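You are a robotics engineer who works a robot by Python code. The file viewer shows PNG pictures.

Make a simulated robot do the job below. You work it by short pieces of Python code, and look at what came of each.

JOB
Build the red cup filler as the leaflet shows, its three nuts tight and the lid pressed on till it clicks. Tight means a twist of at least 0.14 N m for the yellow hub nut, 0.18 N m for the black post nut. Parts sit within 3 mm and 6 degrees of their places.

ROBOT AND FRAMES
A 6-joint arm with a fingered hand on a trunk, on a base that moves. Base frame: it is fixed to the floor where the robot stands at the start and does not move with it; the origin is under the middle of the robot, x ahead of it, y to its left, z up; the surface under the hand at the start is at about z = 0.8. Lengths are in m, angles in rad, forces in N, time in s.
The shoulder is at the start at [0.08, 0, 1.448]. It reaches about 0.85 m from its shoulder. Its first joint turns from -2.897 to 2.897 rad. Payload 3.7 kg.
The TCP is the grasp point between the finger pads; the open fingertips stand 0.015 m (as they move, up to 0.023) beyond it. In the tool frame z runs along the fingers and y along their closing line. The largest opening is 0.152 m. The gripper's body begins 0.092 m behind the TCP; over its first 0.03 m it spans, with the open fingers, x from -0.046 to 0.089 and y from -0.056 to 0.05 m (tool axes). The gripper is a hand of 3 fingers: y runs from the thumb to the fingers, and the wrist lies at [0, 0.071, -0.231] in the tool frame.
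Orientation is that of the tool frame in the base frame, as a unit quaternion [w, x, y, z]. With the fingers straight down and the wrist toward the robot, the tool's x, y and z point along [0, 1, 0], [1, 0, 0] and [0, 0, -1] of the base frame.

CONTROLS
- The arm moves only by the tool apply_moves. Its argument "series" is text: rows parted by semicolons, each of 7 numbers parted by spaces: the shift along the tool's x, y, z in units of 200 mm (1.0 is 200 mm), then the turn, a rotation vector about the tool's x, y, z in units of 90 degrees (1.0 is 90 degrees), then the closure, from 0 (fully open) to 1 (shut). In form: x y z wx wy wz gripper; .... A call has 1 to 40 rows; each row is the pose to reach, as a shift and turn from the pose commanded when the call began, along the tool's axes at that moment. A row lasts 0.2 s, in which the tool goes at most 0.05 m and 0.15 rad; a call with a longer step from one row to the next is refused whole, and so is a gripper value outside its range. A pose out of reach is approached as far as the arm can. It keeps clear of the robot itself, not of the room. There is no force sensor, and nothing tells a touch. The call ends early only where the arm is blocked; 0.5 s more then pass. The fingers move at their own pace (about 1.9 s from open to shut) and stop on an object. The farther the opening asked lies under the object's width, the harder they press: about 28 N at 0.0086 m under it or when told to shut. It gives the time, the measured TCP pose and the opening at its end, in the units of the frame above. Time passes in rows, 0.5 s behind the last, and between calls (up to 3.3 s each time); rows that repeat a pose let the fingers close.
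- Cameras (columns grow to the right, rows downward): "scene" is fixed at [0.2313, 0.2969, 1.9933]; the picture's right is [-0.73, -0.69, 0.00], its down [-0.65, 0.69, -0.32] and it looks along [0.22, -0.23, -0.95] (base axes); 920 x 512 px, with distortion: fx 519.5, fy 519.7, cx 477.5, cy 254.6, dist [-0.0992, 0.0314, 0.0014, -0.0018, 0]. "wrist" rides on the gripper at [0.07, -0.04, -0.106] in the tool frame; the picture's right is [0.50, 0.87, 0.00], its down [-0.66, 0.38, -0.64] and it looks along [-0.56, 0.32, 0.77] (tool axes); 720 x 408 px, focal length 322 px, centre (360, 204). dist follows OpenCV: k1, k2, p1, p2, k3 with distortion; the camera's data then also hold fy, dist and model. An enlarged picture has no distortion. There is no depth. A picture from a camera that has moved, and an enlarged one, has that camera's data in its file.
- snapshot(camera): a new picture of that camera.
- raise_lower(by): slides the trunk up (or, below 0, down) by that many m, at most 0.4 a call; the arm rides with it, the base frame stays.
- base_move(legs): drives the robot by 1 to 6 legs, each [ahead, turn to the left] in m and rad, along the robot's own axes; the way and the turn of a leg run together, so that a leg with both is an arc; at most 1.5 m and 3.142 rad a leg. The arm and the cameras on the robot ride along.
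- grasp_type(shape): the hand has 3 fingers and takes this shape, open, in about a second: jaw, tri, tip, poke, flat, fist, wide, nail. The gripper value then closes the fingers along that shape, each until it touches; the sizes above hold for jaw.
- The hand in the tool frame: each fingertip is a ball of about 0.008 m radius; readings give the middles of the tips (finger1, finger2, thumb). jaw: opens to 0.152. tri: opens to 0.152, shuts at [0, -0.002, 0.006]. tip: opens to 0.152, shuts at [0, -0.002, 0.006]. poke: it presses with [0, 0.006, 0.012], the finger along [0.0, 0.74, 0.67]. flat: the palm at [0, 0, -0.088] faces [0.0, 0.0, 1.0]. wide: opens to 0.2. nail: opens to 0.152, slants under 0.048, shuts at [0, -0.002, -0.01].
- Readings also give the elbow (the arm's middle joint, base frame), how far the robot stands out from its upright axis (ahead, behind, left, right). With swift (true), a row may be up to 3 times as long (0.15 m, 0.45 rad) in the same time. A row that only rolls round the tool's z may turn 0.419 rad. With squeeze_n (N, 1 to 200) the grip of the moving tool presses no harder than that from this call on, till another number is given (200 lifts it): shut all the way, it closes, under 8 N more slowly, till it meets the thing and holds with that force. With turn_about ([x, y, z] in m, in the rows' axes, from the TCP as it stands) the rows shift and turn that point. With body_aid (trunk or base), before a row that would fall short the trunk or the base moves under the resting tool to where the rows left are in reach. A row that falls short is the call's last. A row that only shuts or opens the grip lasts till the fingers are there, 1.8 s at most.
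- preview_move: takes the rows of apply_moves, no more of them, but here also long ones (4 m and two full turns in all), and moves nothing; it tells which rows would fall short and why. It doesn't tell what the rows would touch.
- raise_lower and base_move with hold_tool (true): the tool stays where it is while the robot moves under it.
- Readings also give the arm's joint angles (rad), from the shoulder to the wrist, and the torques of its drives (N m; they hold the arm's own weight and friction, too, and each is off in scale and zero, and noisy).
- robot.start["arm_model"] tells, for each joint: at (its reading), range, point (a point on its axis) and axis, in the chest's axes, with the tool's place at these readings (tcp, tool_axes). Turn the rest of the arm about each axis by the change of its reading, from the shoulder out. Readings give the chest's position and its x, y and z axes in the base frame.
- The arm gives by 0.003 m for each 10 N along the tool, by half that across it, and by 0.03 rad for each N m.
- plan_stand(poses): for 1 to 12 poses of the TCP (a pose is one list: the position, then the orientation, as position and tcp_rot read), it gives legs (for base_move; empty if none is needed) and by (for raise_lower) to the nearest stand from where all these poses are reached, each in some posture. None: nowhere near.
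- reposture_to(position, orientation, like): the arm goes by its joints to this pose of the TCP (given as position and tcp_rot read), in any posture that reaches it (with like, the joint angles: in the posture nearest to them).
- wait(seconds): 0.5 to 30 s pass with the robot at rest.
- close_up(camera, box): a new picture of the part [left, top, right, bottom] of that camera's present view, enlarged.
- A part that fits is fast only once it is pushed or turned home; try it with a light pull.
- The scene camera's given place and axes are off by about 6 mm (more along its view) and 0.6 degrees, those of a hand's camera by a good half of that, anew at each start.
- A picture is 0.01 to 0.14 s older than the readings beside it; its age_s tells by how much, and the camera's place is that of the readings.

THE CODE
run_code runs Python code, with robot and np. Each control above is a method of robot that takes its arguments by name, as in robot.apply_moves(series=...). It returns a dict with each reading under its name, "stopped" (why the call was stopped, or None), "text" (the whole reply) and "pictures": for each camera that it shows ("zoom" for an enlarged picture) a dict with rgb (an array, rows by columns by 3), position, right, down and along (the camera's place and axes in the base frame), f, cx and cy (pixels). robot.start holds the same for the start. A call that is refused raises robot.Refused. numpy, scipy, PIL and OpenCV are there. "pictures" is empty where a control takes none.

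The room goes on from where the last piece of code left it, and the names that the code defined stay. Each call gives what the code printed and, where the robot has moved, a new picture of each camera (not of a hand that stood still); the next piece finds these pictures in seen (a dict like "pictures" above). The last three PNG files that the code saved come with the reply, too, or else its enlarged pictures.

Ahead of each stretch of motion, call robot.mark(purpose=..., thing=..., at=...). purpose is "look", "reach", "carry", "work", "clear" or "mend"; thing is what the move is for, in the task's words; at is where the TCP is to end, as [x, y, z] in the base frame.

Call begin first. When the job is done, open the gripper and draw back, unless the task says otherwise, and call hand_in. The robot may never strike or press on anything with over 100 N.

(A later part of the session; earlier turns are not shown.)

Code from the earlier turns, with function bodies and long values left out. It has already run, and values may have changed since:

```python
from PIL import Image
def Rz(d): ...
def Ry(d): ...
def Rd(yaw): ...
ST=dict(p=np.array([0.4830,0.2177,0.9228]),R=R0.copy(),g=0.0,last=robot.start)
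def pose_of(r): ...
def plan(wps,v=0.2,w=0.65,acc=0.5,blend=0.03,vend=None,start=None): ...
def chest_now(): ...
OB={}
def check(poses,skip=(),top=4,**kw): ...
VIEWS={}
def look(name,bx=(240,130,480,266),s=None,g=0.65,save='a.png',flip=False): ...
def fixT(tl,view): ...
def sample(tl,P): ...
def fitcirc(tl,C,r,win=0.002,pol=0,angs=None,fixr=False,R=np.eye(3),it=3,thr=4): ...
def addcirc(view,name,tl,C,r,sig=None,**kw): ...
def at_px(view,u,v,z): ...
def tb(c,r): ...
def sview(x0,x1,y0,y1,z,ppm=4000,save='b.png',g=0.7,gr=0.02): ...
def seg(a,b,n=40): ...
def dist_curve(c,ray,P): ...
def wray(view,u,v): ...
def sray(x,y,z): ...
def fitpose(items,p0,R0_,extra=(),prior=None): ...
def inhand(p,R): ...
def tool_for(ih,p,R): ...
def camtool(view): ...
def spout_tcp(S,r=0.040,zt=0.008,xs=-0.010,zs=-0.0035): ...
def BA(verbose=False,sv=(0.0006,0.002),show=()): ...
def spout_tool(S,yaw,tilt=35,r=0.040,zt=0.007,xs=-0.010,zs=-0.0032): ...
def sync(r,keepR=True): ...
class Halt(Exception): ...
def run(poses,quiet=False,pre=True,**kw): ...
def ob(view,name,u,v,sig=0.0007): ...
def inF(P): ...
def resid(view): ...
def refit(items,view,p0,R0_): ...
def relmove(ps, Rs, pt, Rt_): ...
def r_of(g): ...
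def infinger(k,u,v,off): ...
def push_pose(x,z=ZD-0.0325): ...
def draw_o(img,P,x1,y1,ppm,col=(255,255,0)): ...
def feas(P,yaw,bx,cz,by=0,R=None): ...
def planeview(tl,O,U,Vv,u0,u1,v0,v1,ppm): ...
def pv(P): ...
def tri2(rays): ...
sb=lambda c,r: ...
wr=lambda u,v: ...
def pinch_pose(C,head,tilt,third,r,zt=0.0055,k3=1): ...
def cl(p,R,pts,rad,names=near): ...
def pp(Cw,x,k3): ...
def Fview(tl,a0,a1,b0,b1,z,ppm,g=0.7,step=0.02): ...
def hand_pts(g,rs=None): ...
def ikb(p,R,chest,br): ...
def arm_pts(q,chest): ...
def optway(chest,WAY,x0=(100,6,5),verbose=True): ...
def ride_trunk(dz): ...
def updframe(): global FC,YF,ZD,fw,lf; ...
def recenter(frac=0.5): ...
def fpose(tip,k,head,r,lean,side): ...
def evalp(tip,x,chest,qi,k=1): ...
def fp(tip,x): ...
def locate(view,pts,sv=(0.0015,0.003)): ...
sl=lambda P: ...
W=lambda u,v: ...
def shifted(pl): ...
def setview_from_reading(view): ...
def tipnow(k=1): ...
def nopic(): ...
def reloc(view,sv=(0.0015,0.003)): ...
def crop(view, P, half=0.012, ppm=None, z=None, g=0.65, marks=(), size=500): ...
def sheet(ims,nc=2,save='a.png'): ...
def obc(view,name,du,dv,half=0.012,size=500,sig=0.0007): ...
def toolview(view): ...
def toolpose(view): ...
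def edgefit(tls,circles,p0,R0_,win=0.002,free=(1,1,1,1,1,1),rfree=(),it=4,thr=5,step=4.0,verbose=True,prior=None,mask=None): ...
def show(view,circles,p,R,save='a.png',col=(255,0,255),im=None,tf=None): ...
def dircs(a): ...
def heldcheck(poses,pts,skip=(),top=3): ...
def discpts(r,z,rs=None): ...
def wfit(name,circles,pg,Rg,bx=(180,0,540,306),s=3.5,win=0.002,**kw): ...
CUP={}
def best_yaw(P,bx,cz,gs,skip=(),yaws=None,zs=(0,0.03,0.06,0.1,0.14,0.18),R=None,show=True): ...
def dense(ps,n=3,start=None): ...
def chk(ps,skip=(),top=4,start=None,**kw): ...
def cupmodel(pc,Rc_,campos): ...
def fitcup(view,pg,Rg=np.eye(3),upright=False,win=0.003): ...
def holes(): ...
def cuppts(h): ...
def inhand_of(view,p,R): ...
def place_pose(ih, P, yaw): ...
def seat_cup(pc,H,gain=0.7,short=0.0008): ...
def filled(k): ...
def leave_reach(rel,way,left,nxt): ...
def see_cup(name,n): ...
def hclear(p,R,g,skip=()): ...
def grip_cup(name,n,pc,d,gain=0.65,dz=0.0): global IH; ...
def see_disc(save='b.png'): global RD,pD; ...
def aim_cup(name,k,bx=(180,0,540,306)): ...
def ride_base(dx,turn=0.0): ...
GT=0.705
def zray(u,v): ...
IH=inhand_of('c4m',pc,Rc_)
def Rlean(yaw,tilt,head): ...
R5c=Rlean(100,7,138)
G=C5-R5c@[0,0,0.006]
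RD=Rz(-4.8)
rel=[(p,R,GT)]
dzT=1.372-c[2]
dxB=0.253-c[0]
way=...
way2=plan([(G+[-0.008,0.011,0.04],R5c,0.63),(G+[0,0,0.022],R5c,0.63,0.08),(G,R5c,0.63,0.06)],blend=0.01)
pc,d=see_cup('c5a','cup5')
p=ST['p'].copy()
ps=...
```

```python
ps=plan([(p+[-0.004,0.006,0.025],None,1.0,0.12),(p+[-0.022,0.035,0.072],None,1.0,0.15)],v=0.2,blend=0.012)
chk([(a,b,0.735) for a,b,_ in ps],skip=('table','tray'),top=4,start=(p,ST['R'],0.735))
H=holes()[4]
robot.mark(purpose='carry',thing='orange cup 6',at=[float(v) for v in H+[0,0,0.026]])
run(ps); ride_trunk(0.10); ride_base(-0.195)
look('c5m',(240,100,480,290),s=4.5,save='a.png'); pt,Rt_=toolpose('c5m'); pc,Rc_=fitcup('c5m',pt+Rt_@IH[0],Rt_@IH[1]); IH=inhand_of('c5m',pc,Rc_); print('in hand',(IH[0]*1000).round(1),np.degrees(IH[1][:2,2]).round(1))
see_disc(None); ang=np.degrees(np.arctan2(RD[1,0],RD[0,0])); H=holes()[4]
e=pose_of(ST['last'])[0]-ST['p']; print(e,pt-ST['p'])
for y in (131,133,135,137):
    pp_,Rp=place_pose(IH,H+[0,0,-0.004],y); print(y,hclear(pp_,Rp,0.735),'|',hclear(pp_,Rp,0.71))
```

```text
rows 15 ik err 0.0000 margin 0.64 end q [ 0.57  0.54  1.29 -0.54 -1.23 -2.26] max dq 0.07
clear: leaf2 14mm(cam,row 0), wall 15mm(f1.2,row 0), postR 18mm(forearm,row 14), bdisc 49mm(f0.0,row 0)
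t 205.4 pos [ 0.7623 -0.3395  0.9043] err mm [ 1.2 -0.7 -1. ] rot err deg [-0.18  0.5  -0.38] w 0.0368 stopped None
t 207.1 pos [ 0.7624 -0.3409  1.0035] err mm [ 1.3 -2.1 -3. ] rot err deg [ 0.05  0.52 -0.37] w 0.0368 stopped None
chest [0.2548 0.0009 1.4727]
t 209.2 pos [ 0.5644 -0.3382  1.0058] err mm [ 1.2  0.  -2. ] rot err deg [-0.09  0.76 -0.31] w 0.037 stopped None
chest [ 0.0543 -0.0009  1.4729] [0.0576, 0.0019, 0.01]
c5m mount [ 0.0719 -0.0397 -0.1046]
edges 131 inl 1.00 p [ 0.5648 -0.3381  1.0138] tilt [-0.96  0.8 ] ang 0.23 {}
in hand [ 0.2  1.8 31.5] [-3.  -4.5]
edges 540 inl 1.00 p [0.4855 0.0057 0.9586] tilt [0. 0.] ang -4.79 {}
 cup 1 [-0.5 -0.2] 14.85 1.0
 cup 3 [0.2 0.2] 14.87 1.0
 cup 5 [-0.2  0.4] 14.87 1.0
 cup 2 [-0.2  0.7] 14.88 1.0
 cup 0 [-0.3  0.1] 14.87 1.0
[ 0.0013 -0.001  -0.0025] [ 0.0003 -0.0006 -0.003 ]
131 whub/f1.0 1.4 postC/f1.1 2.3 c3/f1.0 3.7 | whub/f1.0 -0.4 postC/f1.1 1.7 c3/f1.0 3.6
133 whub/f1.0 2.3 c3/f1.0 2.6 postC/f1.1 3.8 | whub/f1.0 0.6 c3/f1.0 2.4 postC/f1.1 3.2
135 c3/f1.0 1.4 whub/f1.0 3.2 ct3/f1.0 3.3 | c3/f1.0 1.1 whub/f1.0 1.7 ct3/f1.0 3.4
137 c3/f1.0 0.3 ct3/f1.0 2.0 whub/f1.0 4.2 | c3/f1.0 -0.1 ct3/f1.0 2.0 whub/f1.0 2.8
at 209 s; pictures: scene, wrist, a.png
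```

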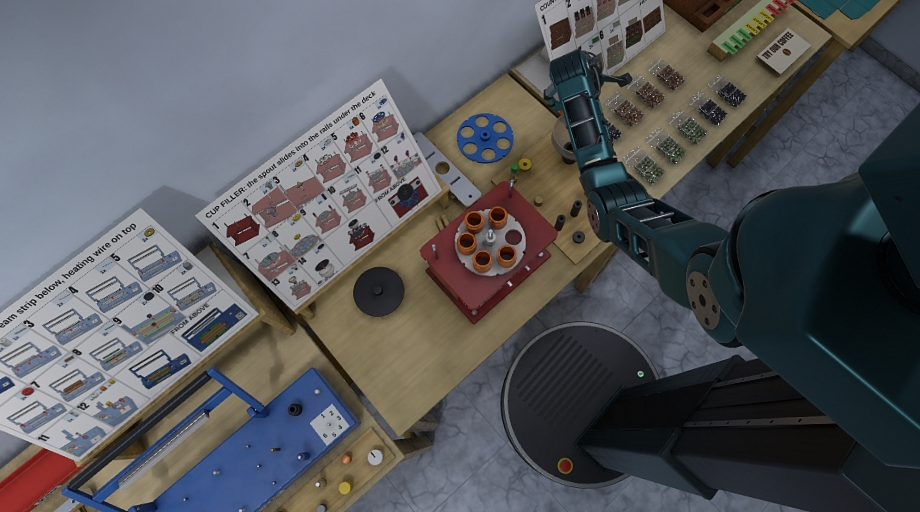

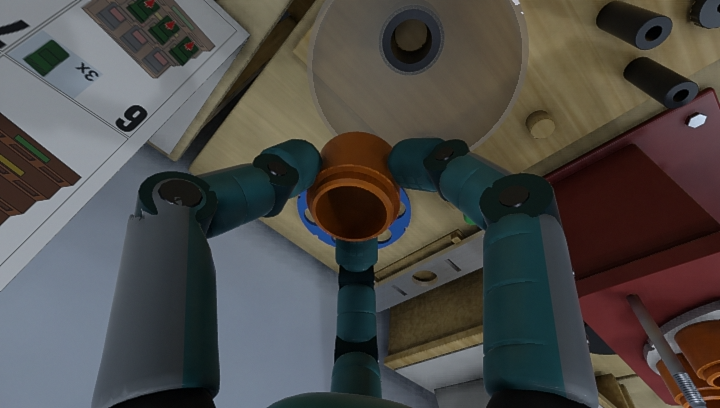

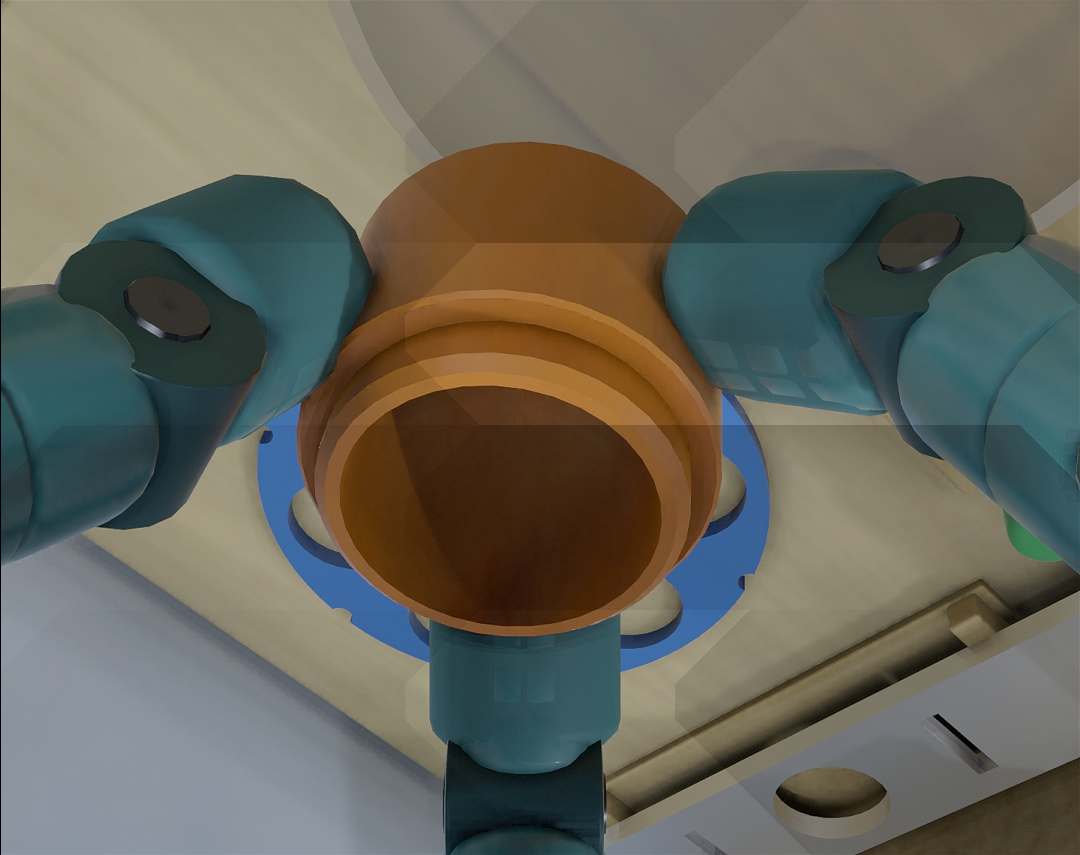

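```python
pp_,Rp=place_pose(IH,H+[0,0,0.018],133.5); p=ST['p'].copy()
ps=plan([(np.array([0.48,-0.17,1.055]),Rz(-13)@Rp,1.0),(pp_+[0,0,0.045],Rp,1.0),(pp_,Rp,1.0,0.1)],v=0.22,blend=0.02)
chk([(a,b,0.735) for a,b,_ in ps],top=5,start=(p,ST['R'],0.735)); heldcheck(ps,cuppts(IH[0][2]),top=4)
run(ps)
pc,Rc_,H=aim_cup('c5c',4,bx=(160,70,540,376))
```

```text
rows 36 ik err 0.0000 margin 0.28 end q [-0.07 -0.08  2.18 -0.55 -1.52 -2.37] max dq 0.07
clear: postC 4mm(f1.1,row 35), ct3 12mm(f1.0,row 35), c3 13mm(f1.0,row 35), ct5 14mm(f2.0,row 35), whub 15mm(f1.0,row 35)
held: c5 8mm(row 11), c3 10mm(row 11), ct5 11mm(row 11), ct3 13mm(row 11)
t 212.0 pos [ 0.4611 -0.0368  1.0051] err mm [ 5.6 -0.9 -3. ] rot err deg [ 0.08  0.69 -0.18] w 0.0366 stopped None
c5c mount [ 0.0692 -0.0411 -0.105 ]
edges 131 inl 0.99 p [ 0.4645 -0.0359  1.0134] tilt [0.85 0.24] ang 33.55 {}
edges 508 inl 0.94 p [0.4877 0.0057 0.9583] tilt [0. 0.] ang -4.88 {}
cup bottom - hole mm [ 4.8 -0.8 15.2] cup tilt [0.8 0.2] view off [ 2.2  0.  -0.3]
at 212 s; pictures: scene, wrist, a.png
```

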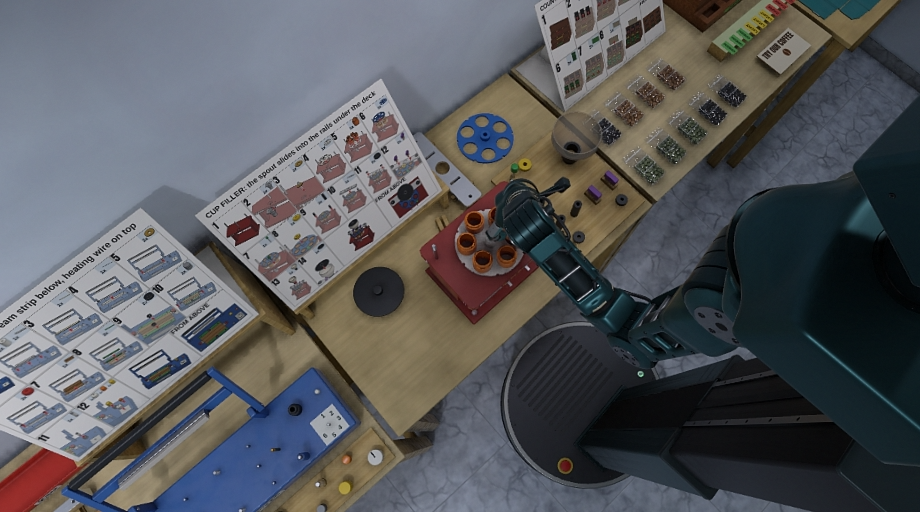

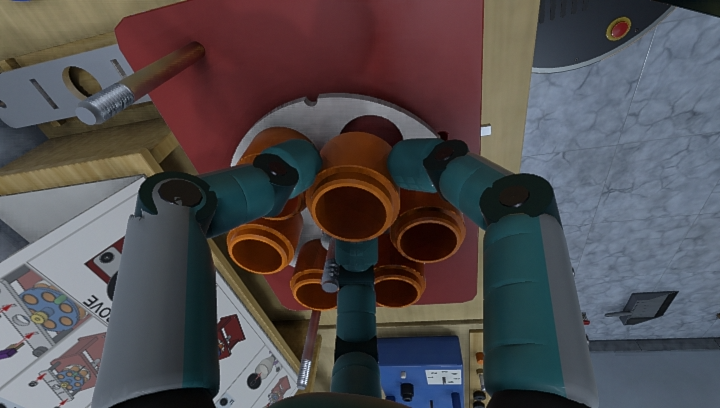

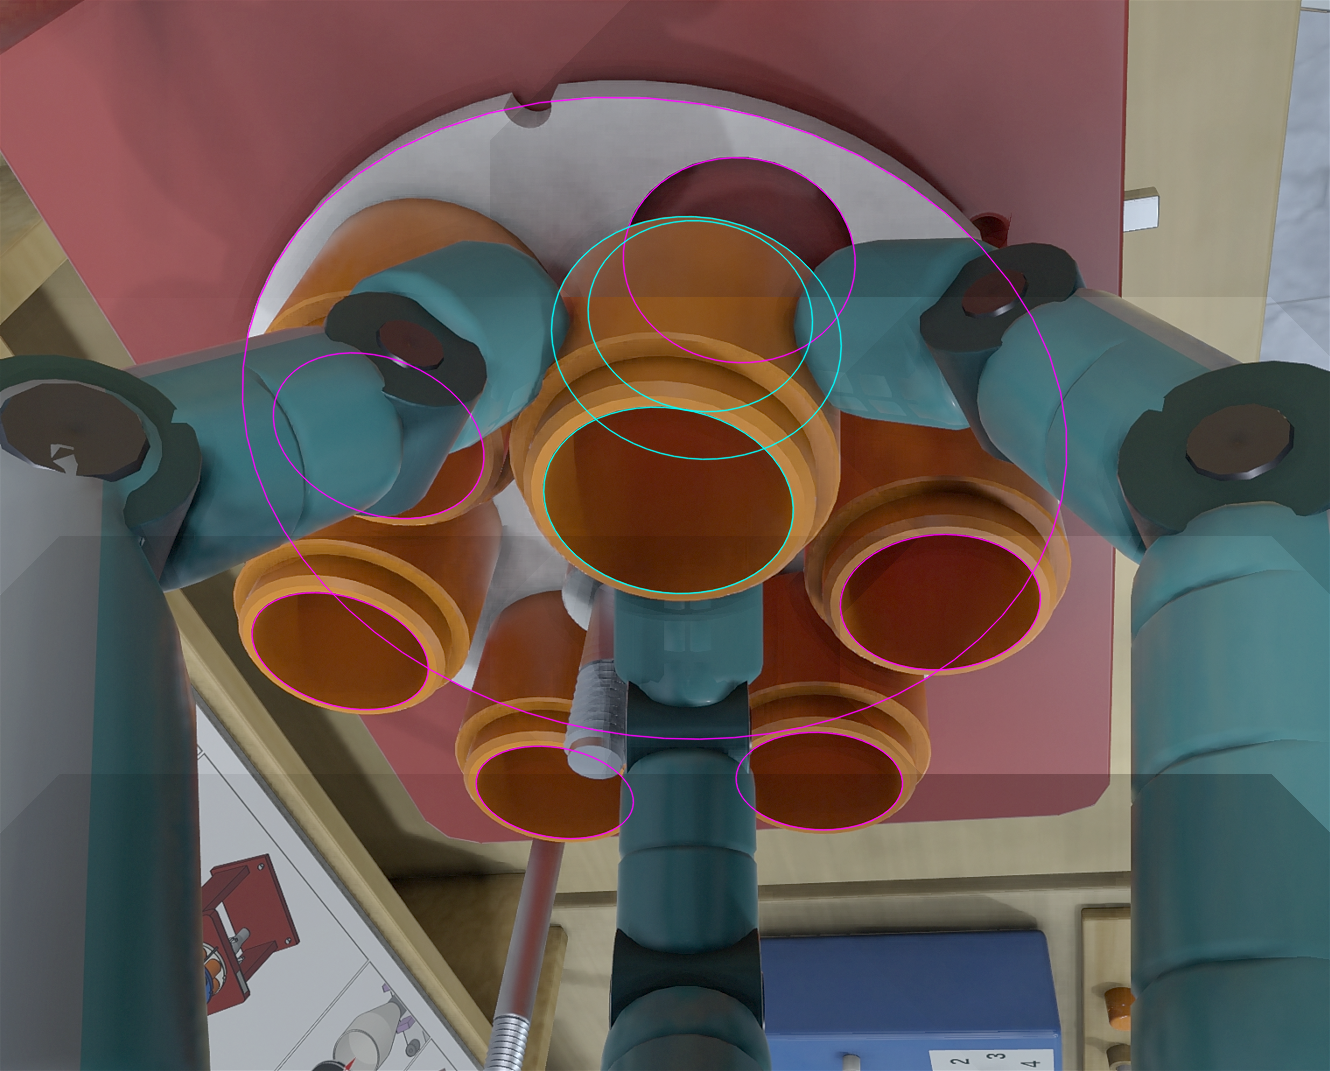

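```python
ST['p']=ST['p']+[0.0045,-0.0005,-0.0025]
d=H-pc; p=ST['p'].copy(); dxy=np.r_[d[:2]*[0.88,0.4],0]; Rn=Ry(-0.5)@ST['R']
ps=plan([(p+dxy+[0,0,-0.003],Rn,1.0),(p+dxy+[0,0,d[2]+0.004],None,1.0)],v=0.025,blend=0.002); r=run(ps)
pc,Rc_,H=aim_cup('c5d',4,bx=(160,70,540,376))
```

```text
t 213.1 pos [ 0.4573 -0.0351  0.9939] err mm [ 1.5  1.  -0.5] rot err deg [ 0.    0.78 -0.28] w 0.0366 stopped None
c5d mount [ 0.0705 -0.0404 -0.1054]
edges 131 inl 0.99 p [ 0.4595 -0.0347  1.0026] tilt [0.22 0.34] ang 33.44 {}
edges 528 inl 0.92 p [0.487  0.0062 0.9585] tilt [0. 0.] ang -5.00 {}
cup bottom - hole mm [ 1.1 -0.1  4.1] cup tilt [0.2 0.3] view off [ 1.5  0.5 -0.1]
at 213 s; pictures: scene, wrist, a.png
```

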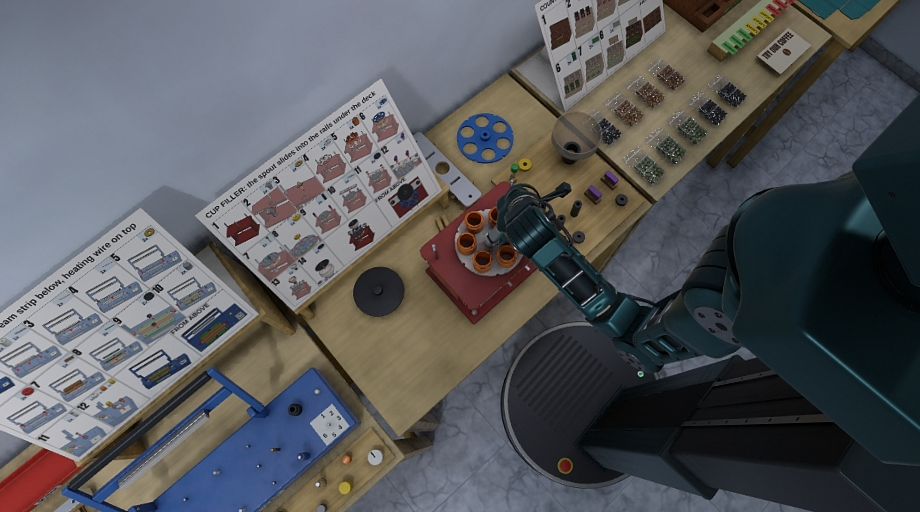

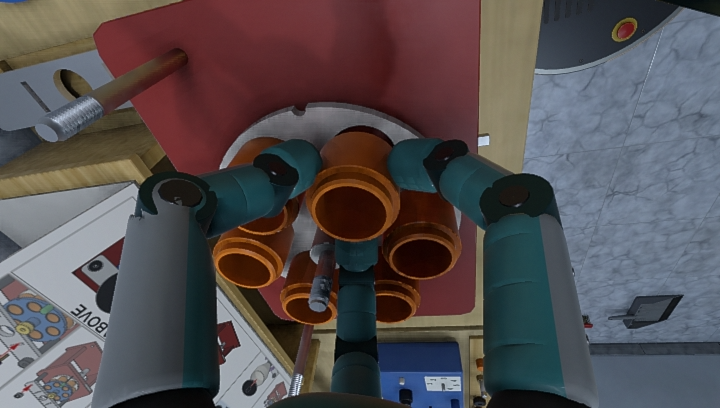

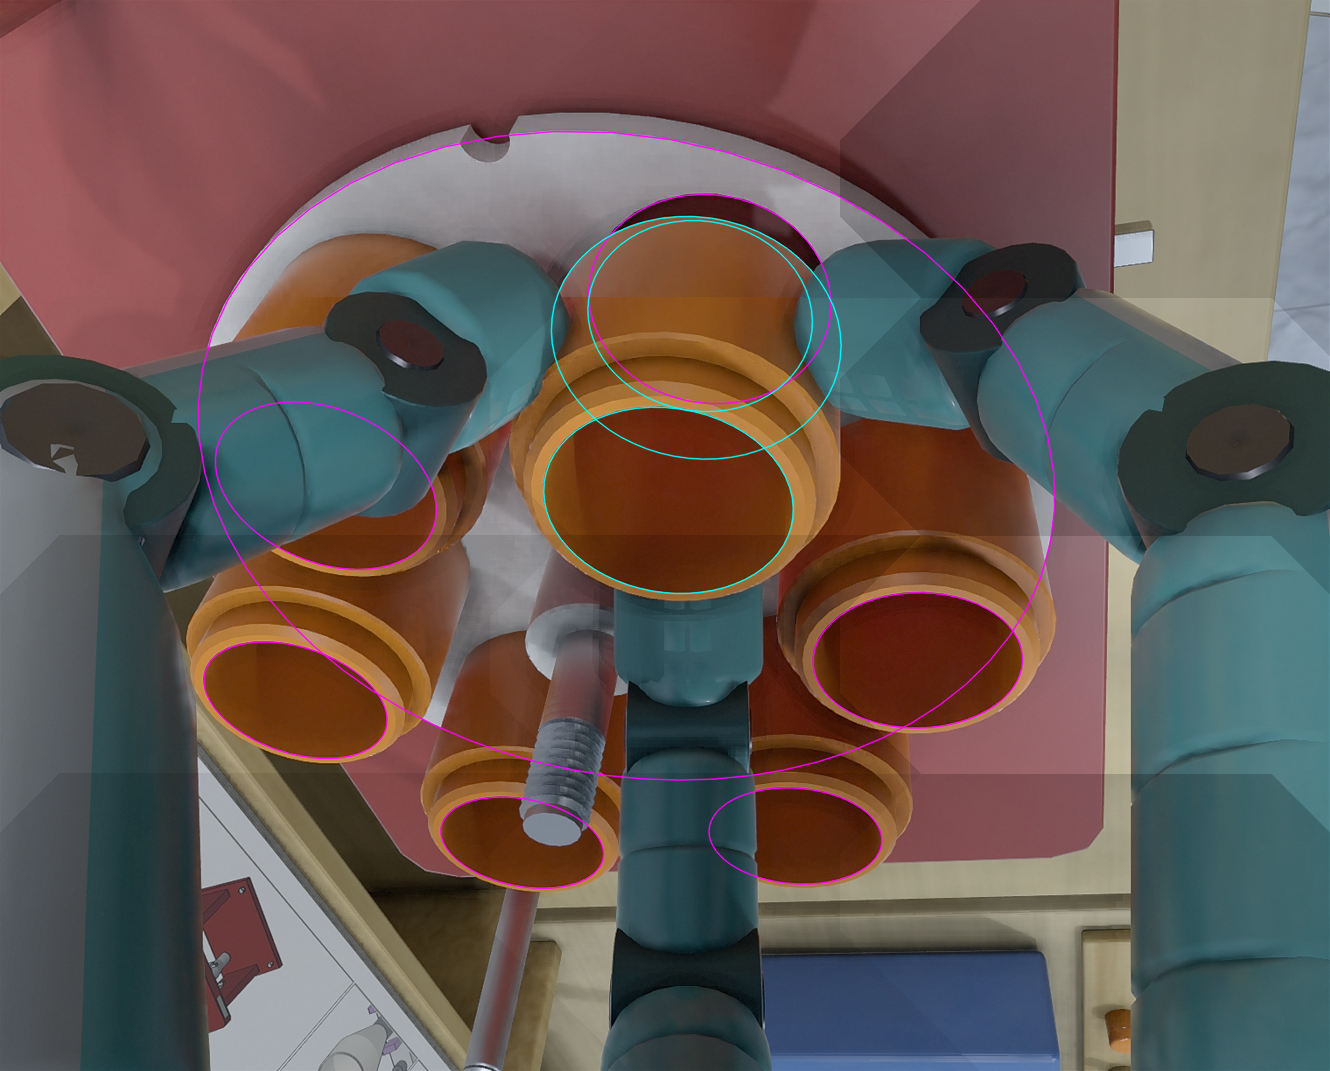

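```python
seat_cup(pc,H,gain=0.7,short=0.0015)
pc,Rc_,H=aim_cup('c5e',4,bx=(160,70,540,376))
filled(4)
BD=[(0.05*dircs(60*k),0.018,-1,'h') for k in range(6)]+[(np.zeros(3),0.074,1,'o')]
TB,img=sview(0.64,0.82,-0.33,-0.15,0.805,ppm=4000,save='b.png')
```

```text
t 214.2 pos [ 0.4546 -0.0353  0.986 ] err mm [-0.4  0.7  0.3] rot err deg [ 0.11  0.83 -0.28] w 0.0366 stopped None
3 [-0.66, 5.39, 1.19, 2.71, -0.8, 0.45, 0.04]
c5e mount [ 0.0699 -0.0405 -0.105 ]
edges 131 inl 0.99 p [ 0.4569 -0.0344  0.9942] tilt [ 0.13 -0.1 ] ang 33.58 {}
edges 470 inl 0.92 p [0.4866 0.0063 0.9578] tilt [0. 0.] ang -6.23 {}
cup bottom - hole mm [-0.3 -0.3 -3.6] cup tilt [ 0.1 -0.1] view off [ 1.1  0.6 -0.8]
at 214 s; pictures: scene, wrist, a.png, b.png
```

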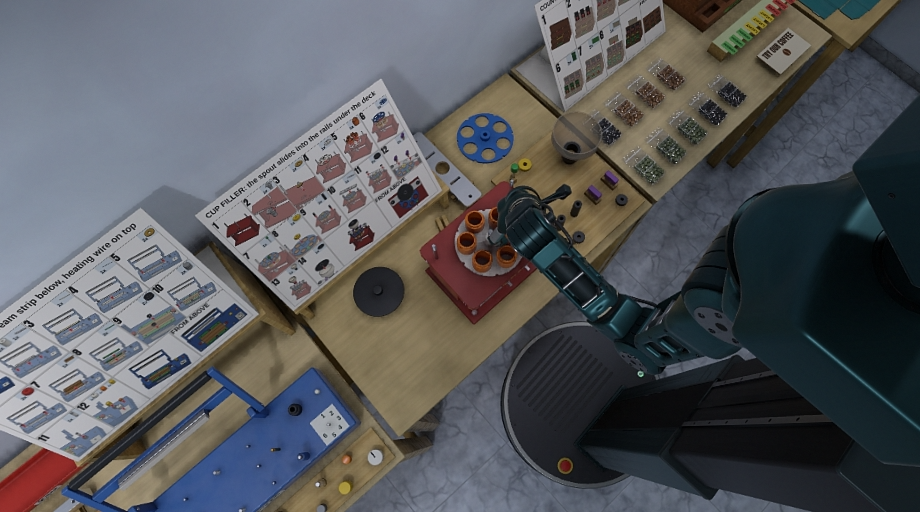

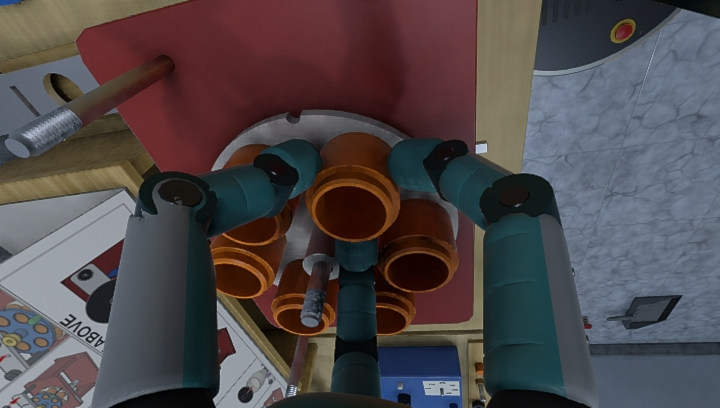

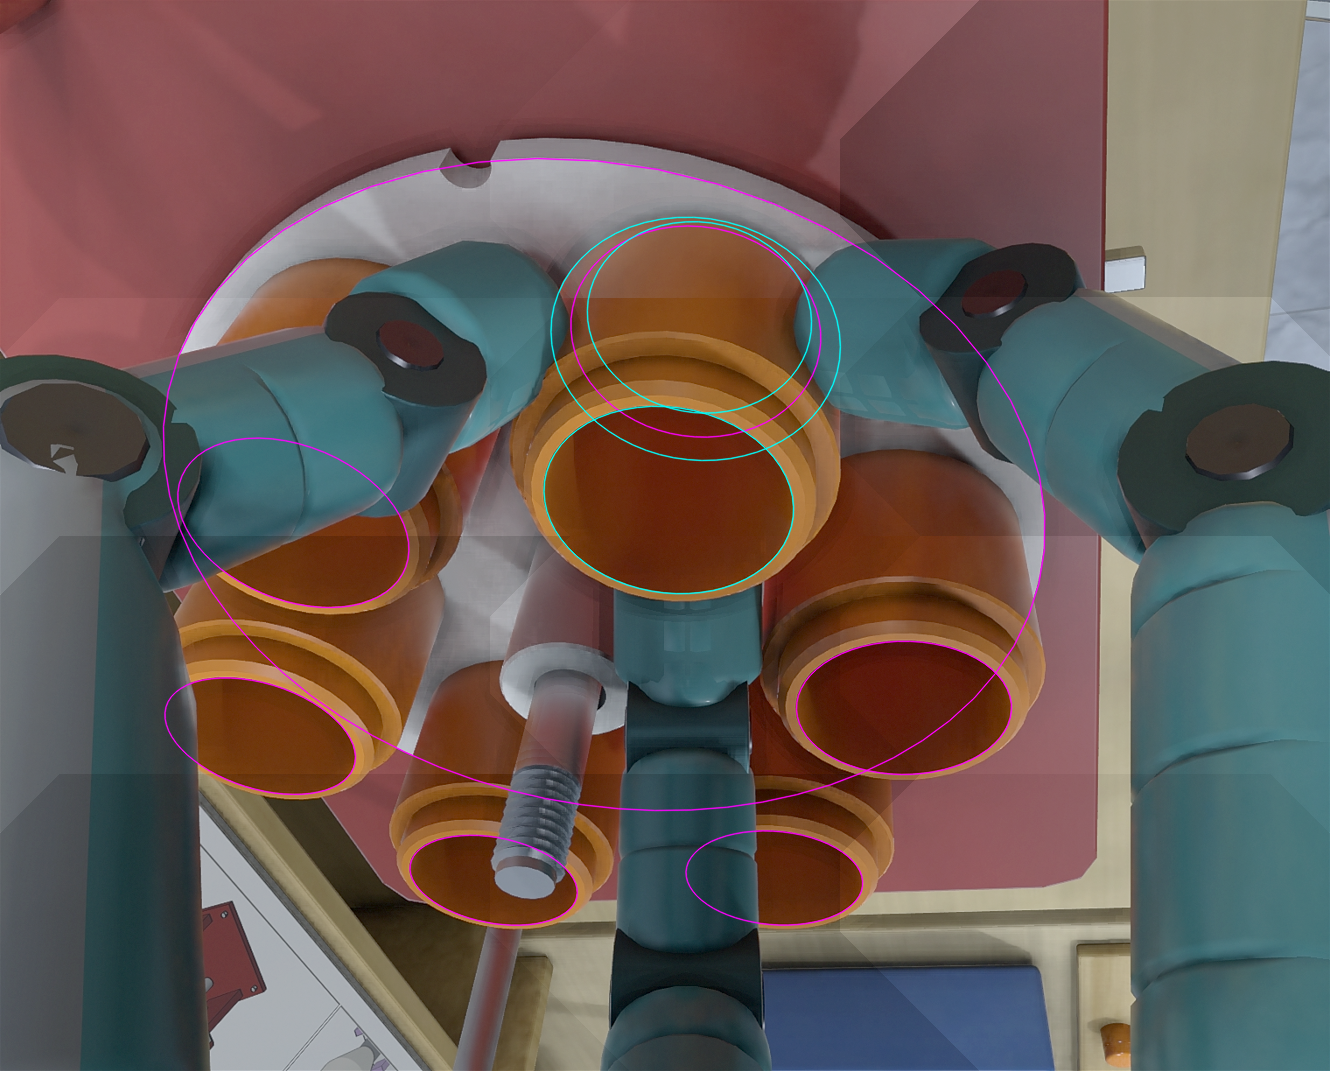

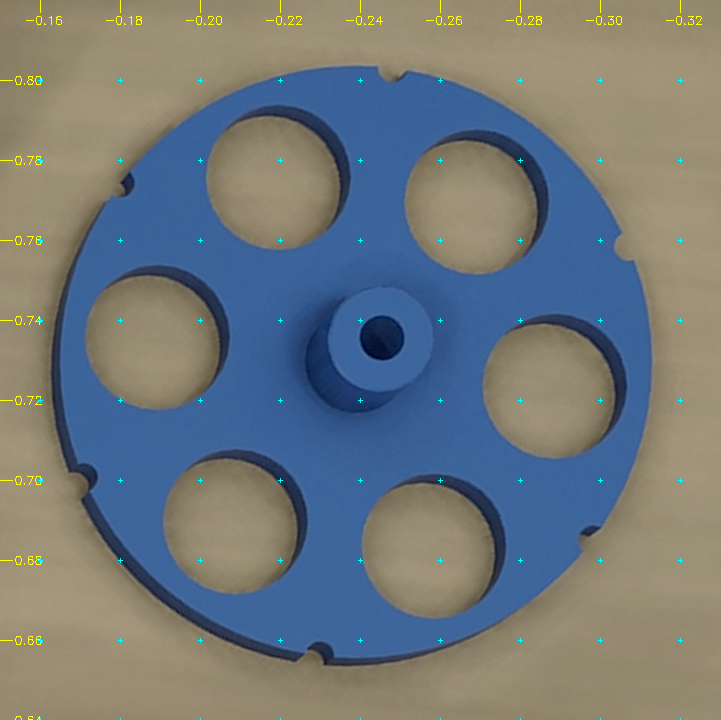

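```python
BD=[(0.05*dircs(60*k),0.018,0,'h') for k in range(6)]+[(np.zeros(3),0.074,0,'o')]
tl=fixT(VIEWS['c4o']['tl'],'c4o')
pB,RB=edgefit([tl],BD,[0.7296,-0.2387,0.805],Rz(23),win=0.001,free=(1,1,1,0,0,1),it=5)
for h in (0.013,0.014,0.015):
    C,r,fr,sd=fitcirc(tl,pB+[0,0,h],0.0055,win=0.002,pol=1); print(h,((C-pB)*1000).round(2),r,fr)
    C,r,fr,sd=fitcirc(tl,C,0.013,win=0.001); print('   ',((C-pB)*1000).round(2),r,fr)
print(edgefit([fixT(TB,'S')],[(c,r,1,g) for c,r,_,g in BD[:6]],pB,RB,win=0.0006,free=(1,1,0,0,0,1))[0])
im=show('c4o',BD,pB,RB,save=None); Image.fromarray(im[200:520,600:980]).resize((1140,960),Image.LANCZOS).save('a.png')
for n in ('bdisc','bhub','bridge','bstick','bstick2','pin','ynut'): print(n,OB[n][1:3])
for bx,cz in ((0.2,1.39),(0.22,1.42),(0.25,1.44),(0.25,1.473)):
    o=best_yaw(np.r_[pB[:2],0.82],bx,cz,(0.66,),skip=('bdisc','bhub','table'),zs=(0,0.05,0.1),yaws=np.arange(90,141,10),show=False)
    print(bx,cz,' | '.join('%d %.0f %s %.2f'%(y,d*1000,n_,m) for y,d,n_,m in o))
```

```text
edges 688 inl 0.96 p [ 0.7301 -0.2387  0.8048] tilt [0. 0.] ang 22.84 {}
0.013 [ 0.45  0.74 13.  ] 0.005518888888888889 1.0
    [ 0.25  0.4  13.  ] 0.013053512418235817 0.8583333333333333
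0.014 [ 0.01  0.06 14.  ] 0.005498277777777777 1.0
    [-0.18 -0.28 14.  ] 0.013003377983170859 0.8583333333333333
0.015 [-0.42 -0.63 15.  ] 0.005477611111111111 1.0
    [-0.62 -0.97 15.  ] 0.012954380888864098 0.8416666666666667
edges 306 inl 0.94 p [ 0.7294 -0.2389  0.8048] tilt [0. 0.] ang 22.95 {}
[ 0.7294 -0.2389  0.8048]
bdisc (array([ 0.7296, -0.2387,  0.8015]), array([0.075, 0.003]))
bhub (array([ 0.7296, -0.2387,  0.8087]), array([0.013 , 0.0102]))
bridge (array([ 0.7407, -0.0942,  0.8183]), array([0.1225, 0.025 , 0.004 ]))
bstick (array([ 0.6659, -0.0888,  0.8065]), array([0.006, 0.035, 0.008]))
bstick2 (array([ 0.8158, -0.0986,  0.808 ]), array([0.006, 0.035, 0.008]))
pin (array([ 0.5909, -0.1934,  0.8485]), array([0.009 , 0.0385]))
ynut (array([ 0.5973, -0.2431,  0.818 ]), array([0.018, 0.008]))
0.2 1.39 90 42 postR:forearm 0.48 | 100 30 postR:forearm 0.56 | 110 19 postR:forearm 0.63 | 120 12 postR:forearm 0.49 | 130 9 postR:forearm 0.30 | 140 7 postR:forearm 0.11
0.22 1.42 90 53 tray:f0.1 0.53 | 100 44 postR:forearm 0.62 | 110 34 postR:forearm 0.69 | 120 27 postR:forearm 0.50 | 130 23 postR:forearm 0.31 | 140 21 postR:forearm 0.10
0.25 1.44 90 53 tray:f0.1 0.56 | 100 46 postR:forearm 0.64 | 110 37 postR:forearm 0.67 | 120 31 postR:forearm 0.48 | 130 27 postR:forearm 0.28 | 140 25 postR:forearm 0.06
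0.25 1.473 90 53 tray:f0.1 0.34 | 100 50 tray:f0.1 0.55 | 110 49 tray:f0.1 0.66 | 120 49 tray:f0.1 0.54 | 130 50 tray:f0.1 0.32 | 140 49 postR:forearm 0.08
at 214 s; pictures: a.png
```

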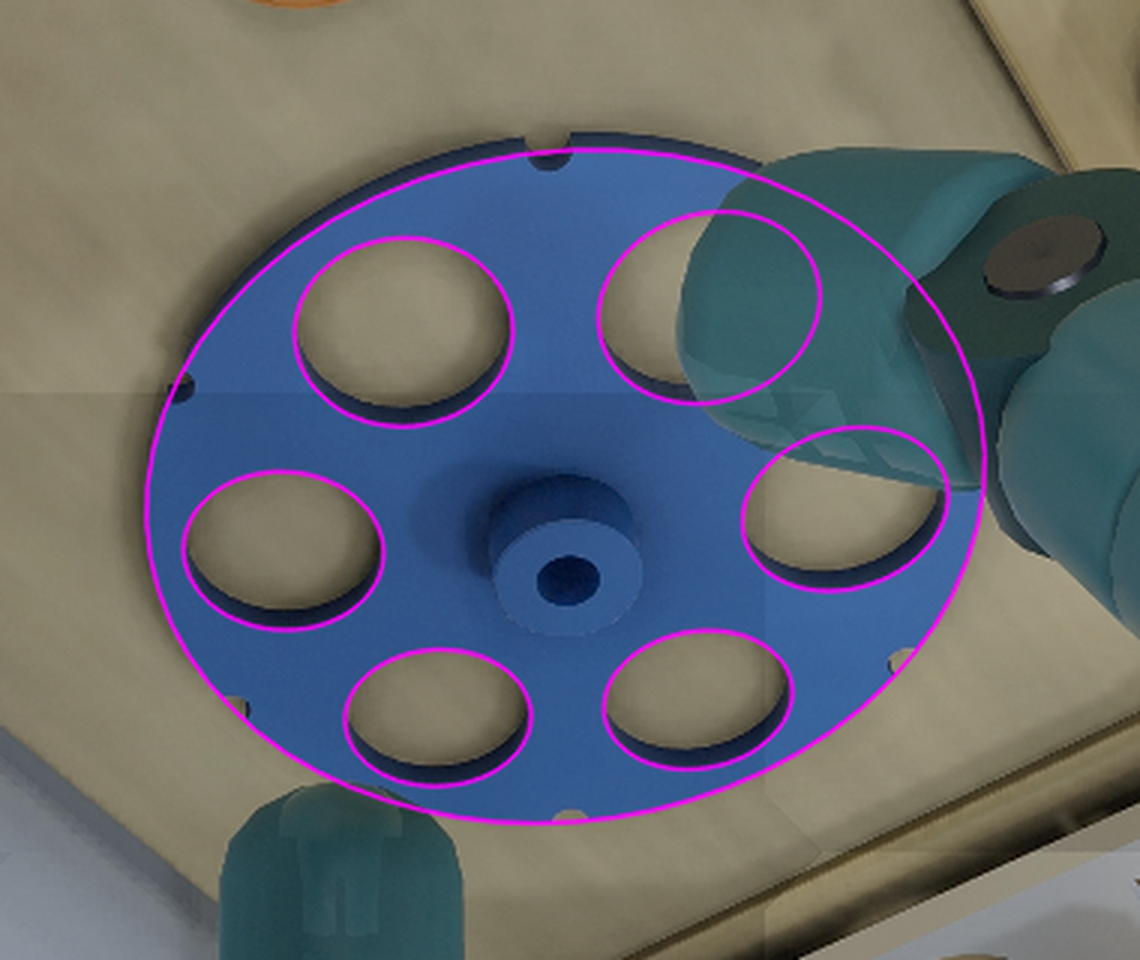

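```python
BD=BD+[(np.array([0,0,0.014]),0.0055,1,'b')]
c,Rc=chest_now(); p=ST['p'].copy(); R=ST['R']; rel=[(p,R,GT)]
G=np.r_[0.7296,-0.2388,0.8205]; dxB=0.255-c[0]
mid=G+[0,0,0.165]; pre=mid-[dxB,0,0]; print(pre)
way=plan([(np.r_[p[:2]+[-0.002,0],1.02],None,GT,0.12),(np.r_[p[:2]+[-0.004,0],1.052],None,GT),(np.array([0.485,-0.15,1.05]),Rd(120),0.68),(pre,Rd(110),0.68)],v=0.25,start=rel[-1],blend=0.015)
chk(way,skip=('wdisc','c4','ct4'),top=6,start=rel[-1]); chk(way[2:],top=3,start=way[1])
for t in (0.25,0.5,0.75,1): check([(pre+[dxB*t,0,0],Rd(110),0.68)],dxy=(dxB*t,0),top=2)
robot.mark(purpose='clear',thing='orange cup 6',at=[float(v) for v in p+[0,0,0.07]])
run(rel)
robot.mark(purpose='reach',thing='blue disc',at=[float(v) for v in G])
run(way); see_disc()
ride_base(dxB)
look('b0',(200,0,520,204),s=4,save='a.png')
p1,R1=edgefit([fixT(VIEWS['b0']['tl'],'b0')],BD,pB,RB,win=0.003,free=(1,1,1,0,0,1),it=6); pt,_=toolpose('b0'); print(pt-ST['p'])
```

```text
[ 0.5312 -0.2388  0.9855]
rows 30 ik err 0.0000 margin 0.25 end q [ 0.44  0.35  1.56 -0.48 -1.39 -2.4 ] max dq 0.06
clear: c3 2mm(f1.0,row 0), whub 3mm(f1.0,row 0), ct3 4mm(f1.0,row 0), postC 4mm(f1.1,row 0), c5 7mm(f2.0,row 0), ct5 9mm(f2.0,row 0)
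rows 24 ik err 0.0000 margin 0.25 end q [ 0.44  0.35  1.56 -0.48 -1.39 -2.4 ] max dq 0.06
clear: postC 14mm(f1.0,row 0), postR 19mm(f1.0,row 10), ct4 25mm(f0.0,row 0)
rows 1 ik err 0.0000 margin 0.61 end q [ 0.44  0.35  1.56 -0.48 -1.39 -2.4 ] max dq 0.00
clear: hopper 50mm(f2.0,row 0), pin 85mm(f1.0,row 0)
rows 1 ik err 0.0000 margin 0.61 end q [ 0.44  0.35  1.56 -0.48 -1.39 -2.4 ] max dq 0.00
clear: hopper 74mm(f0.0,row 0), pin 89mm(f0.0,row 0)
rows 1 ik err 0.0000 margin 0.61 end q [ 0.44  0.35  1.56 -0.48 -1.39 -2.4 ] max dq 0.00
clear: hopper 101mm(f0.0,row 0), pin 102mm(f0.0,row 0)
rows 1 ik err 0.0000 margin 0.61 end q [ 0.44  0.35  1.56 -0.48 -1.39 -2.4 ] max dq 0.00
clear: wall 77mm(palm,row 0), postR 94mm(forearm,row 0)
t 215.4 pos [ 0.4546 -0.0354  0.9859] err mm [-0.4  0.6  0.2] rot err deg [ 0.    0.78 -0.28] w 0.0442 stopped None
t 217.8 pos [ 0.5307 -0.2384  0.9889] err mm [-0.5  0.4  3.4] rot err deg [ 0.05  1.06 -0.3 ] w 0.0486 stopped None
edges 450 inl 1.00 p [0.4855 0.0053 0.9586] tilt [0. 0.] ang -6.17 {}
 cup 1 [-0.5 -0.2] 14.85 1.0
 cup 3 [0.2 0.2] 14.87 1.0
 cup 5 [-0.2  0.4] 14.87 1.0
 cup 2 [-0.2  0.7] 14.87 1.0
 cup 0 [-0.3  0.1] 14.87 1.0
 cup 4 [-0.2 -0.4] 14.88 1.0
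t 219.6 pos [ 0.7199 -0.2362  0.9897] err mm [-0.7 -0.3  1.4] rot err deg [-0.11  0.84 -0.18] w 0.0486 stopped None
chest [0.2444 0.0017 1.4728] [0.2457, 0.0048, 0.009]
b0 mount [ 0.0717 -0.0407 -0.1049]
edges 785 inl 1.00 p [ 0.7294 -0.2392  0.8047] tilt [0. 0.] ang 22.82 {}
[-0.0014 -0.0009  0.0021]
at 220 s; pictures: scene, wrist, b.png, a.png
```

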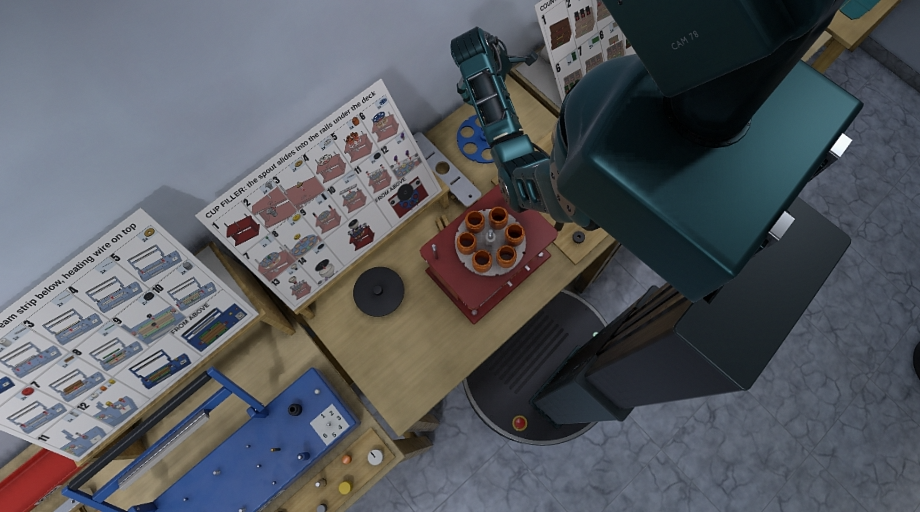

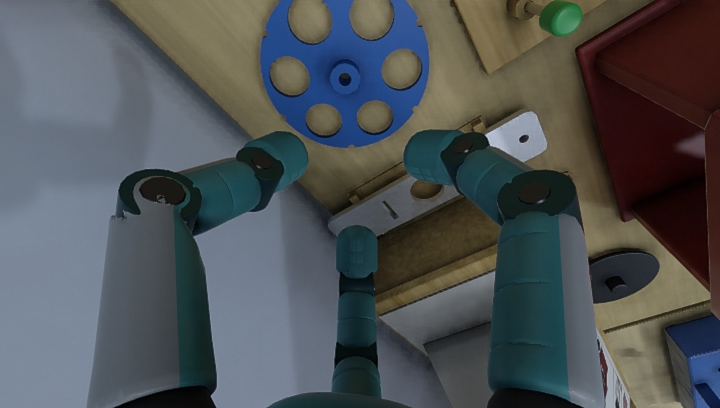

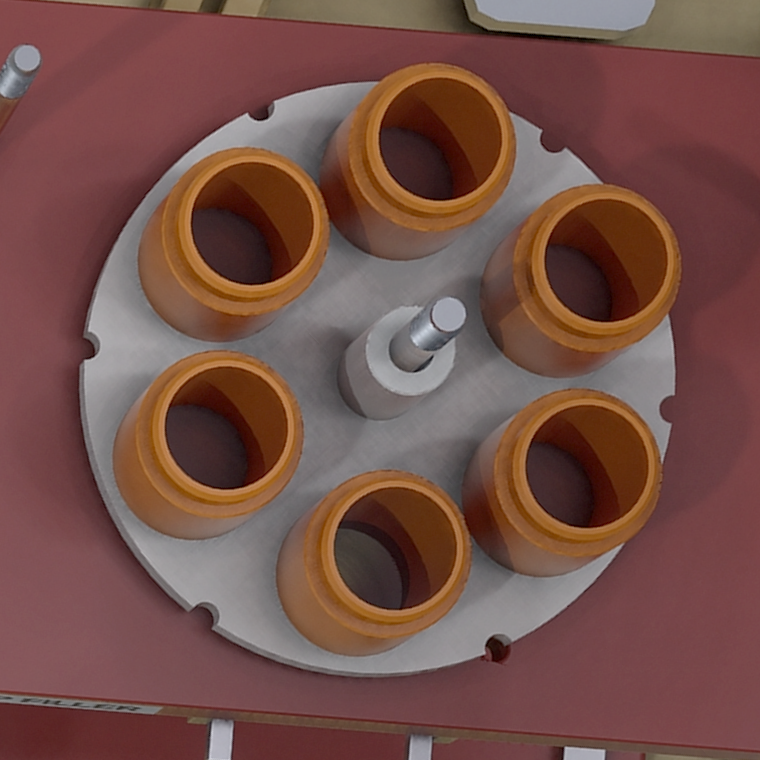

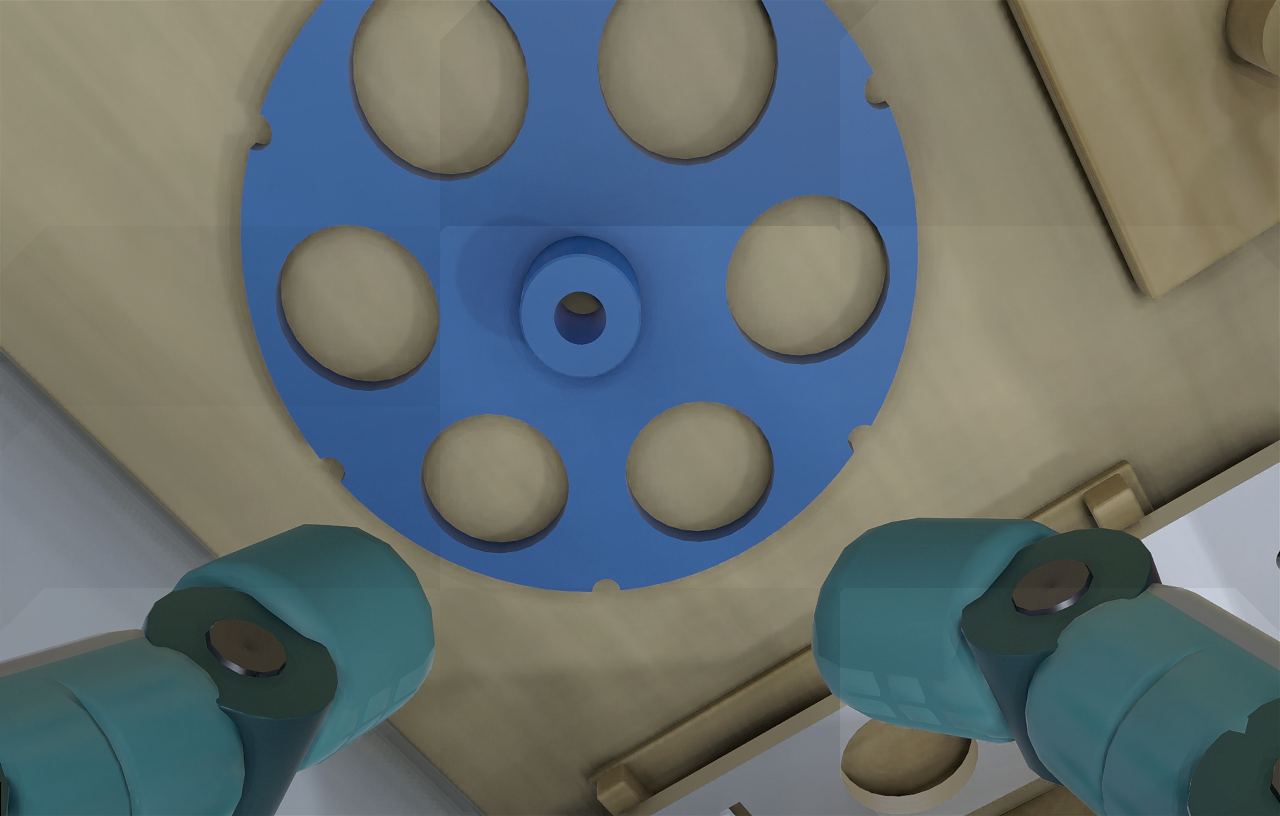

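```python
ST['R']=Ry(0.55)@Rz(-0.2)@ST['R']
G=np.r_[0.7305,-0.2385,0.8215]
way=plan([(G+[0,0,0.035],Rd(110),0.69),(G,Rd(110),0.70,0.06)],blend=0.01); chk(way,top=4); run(way)
def see_blue(name,pg,Rg,bx=(180,40,540,310),free=(1,1,1,0,0,1),win=0.003,circs=None):
    look(name,bx,s=3.5,save=None); p1,R1=edgefit([fixT(VIEWS[name]['tl'],name)],circs or BD,pg,Rg,win=win,free=free,it=6); pt,Rt_=toolpose(name)
    show(name,BD,p1,R1); print('disc-tips mm',((p1-pt-Rt_@[0,0,0.006])*1000).round(1)); return p1,R1,p1-pt-Rt_@[0,0,0.006]
p1,R1,d=see_blue('b1',pB,RB)
```

```text
rows 27 ik err 0.0000 margin 0.61 end q [ 0.44  0.5   0.65 -0.73 -0.76 -1.91] max dq 0.05
clear: bdisc 3mm(f0.0,row 26), table 9mm(f0.0,row 26), bhub 9mm(f0.0,row 26), tray 52mm(f0.1,row 26)
t 221.7 pos [ 0.7309 -0.2388  0.8237] err mm [ 0.4 -0.3  2.2] rot err deg [ 0.28  0.4  -0.3 ] w 0.0468 stopped None
b1 mount [ 0.0703 -0.0403 -0.105 ]
edges 655 inl 0.93 p [ 0.7303 -0.2392  0.8058] tilt [0. 0.] ang 22.84 {}
disc-tips mm [ -0.8  -0.1 -11.6]
at 222 s; pictures: scene, wrist, a.png
```

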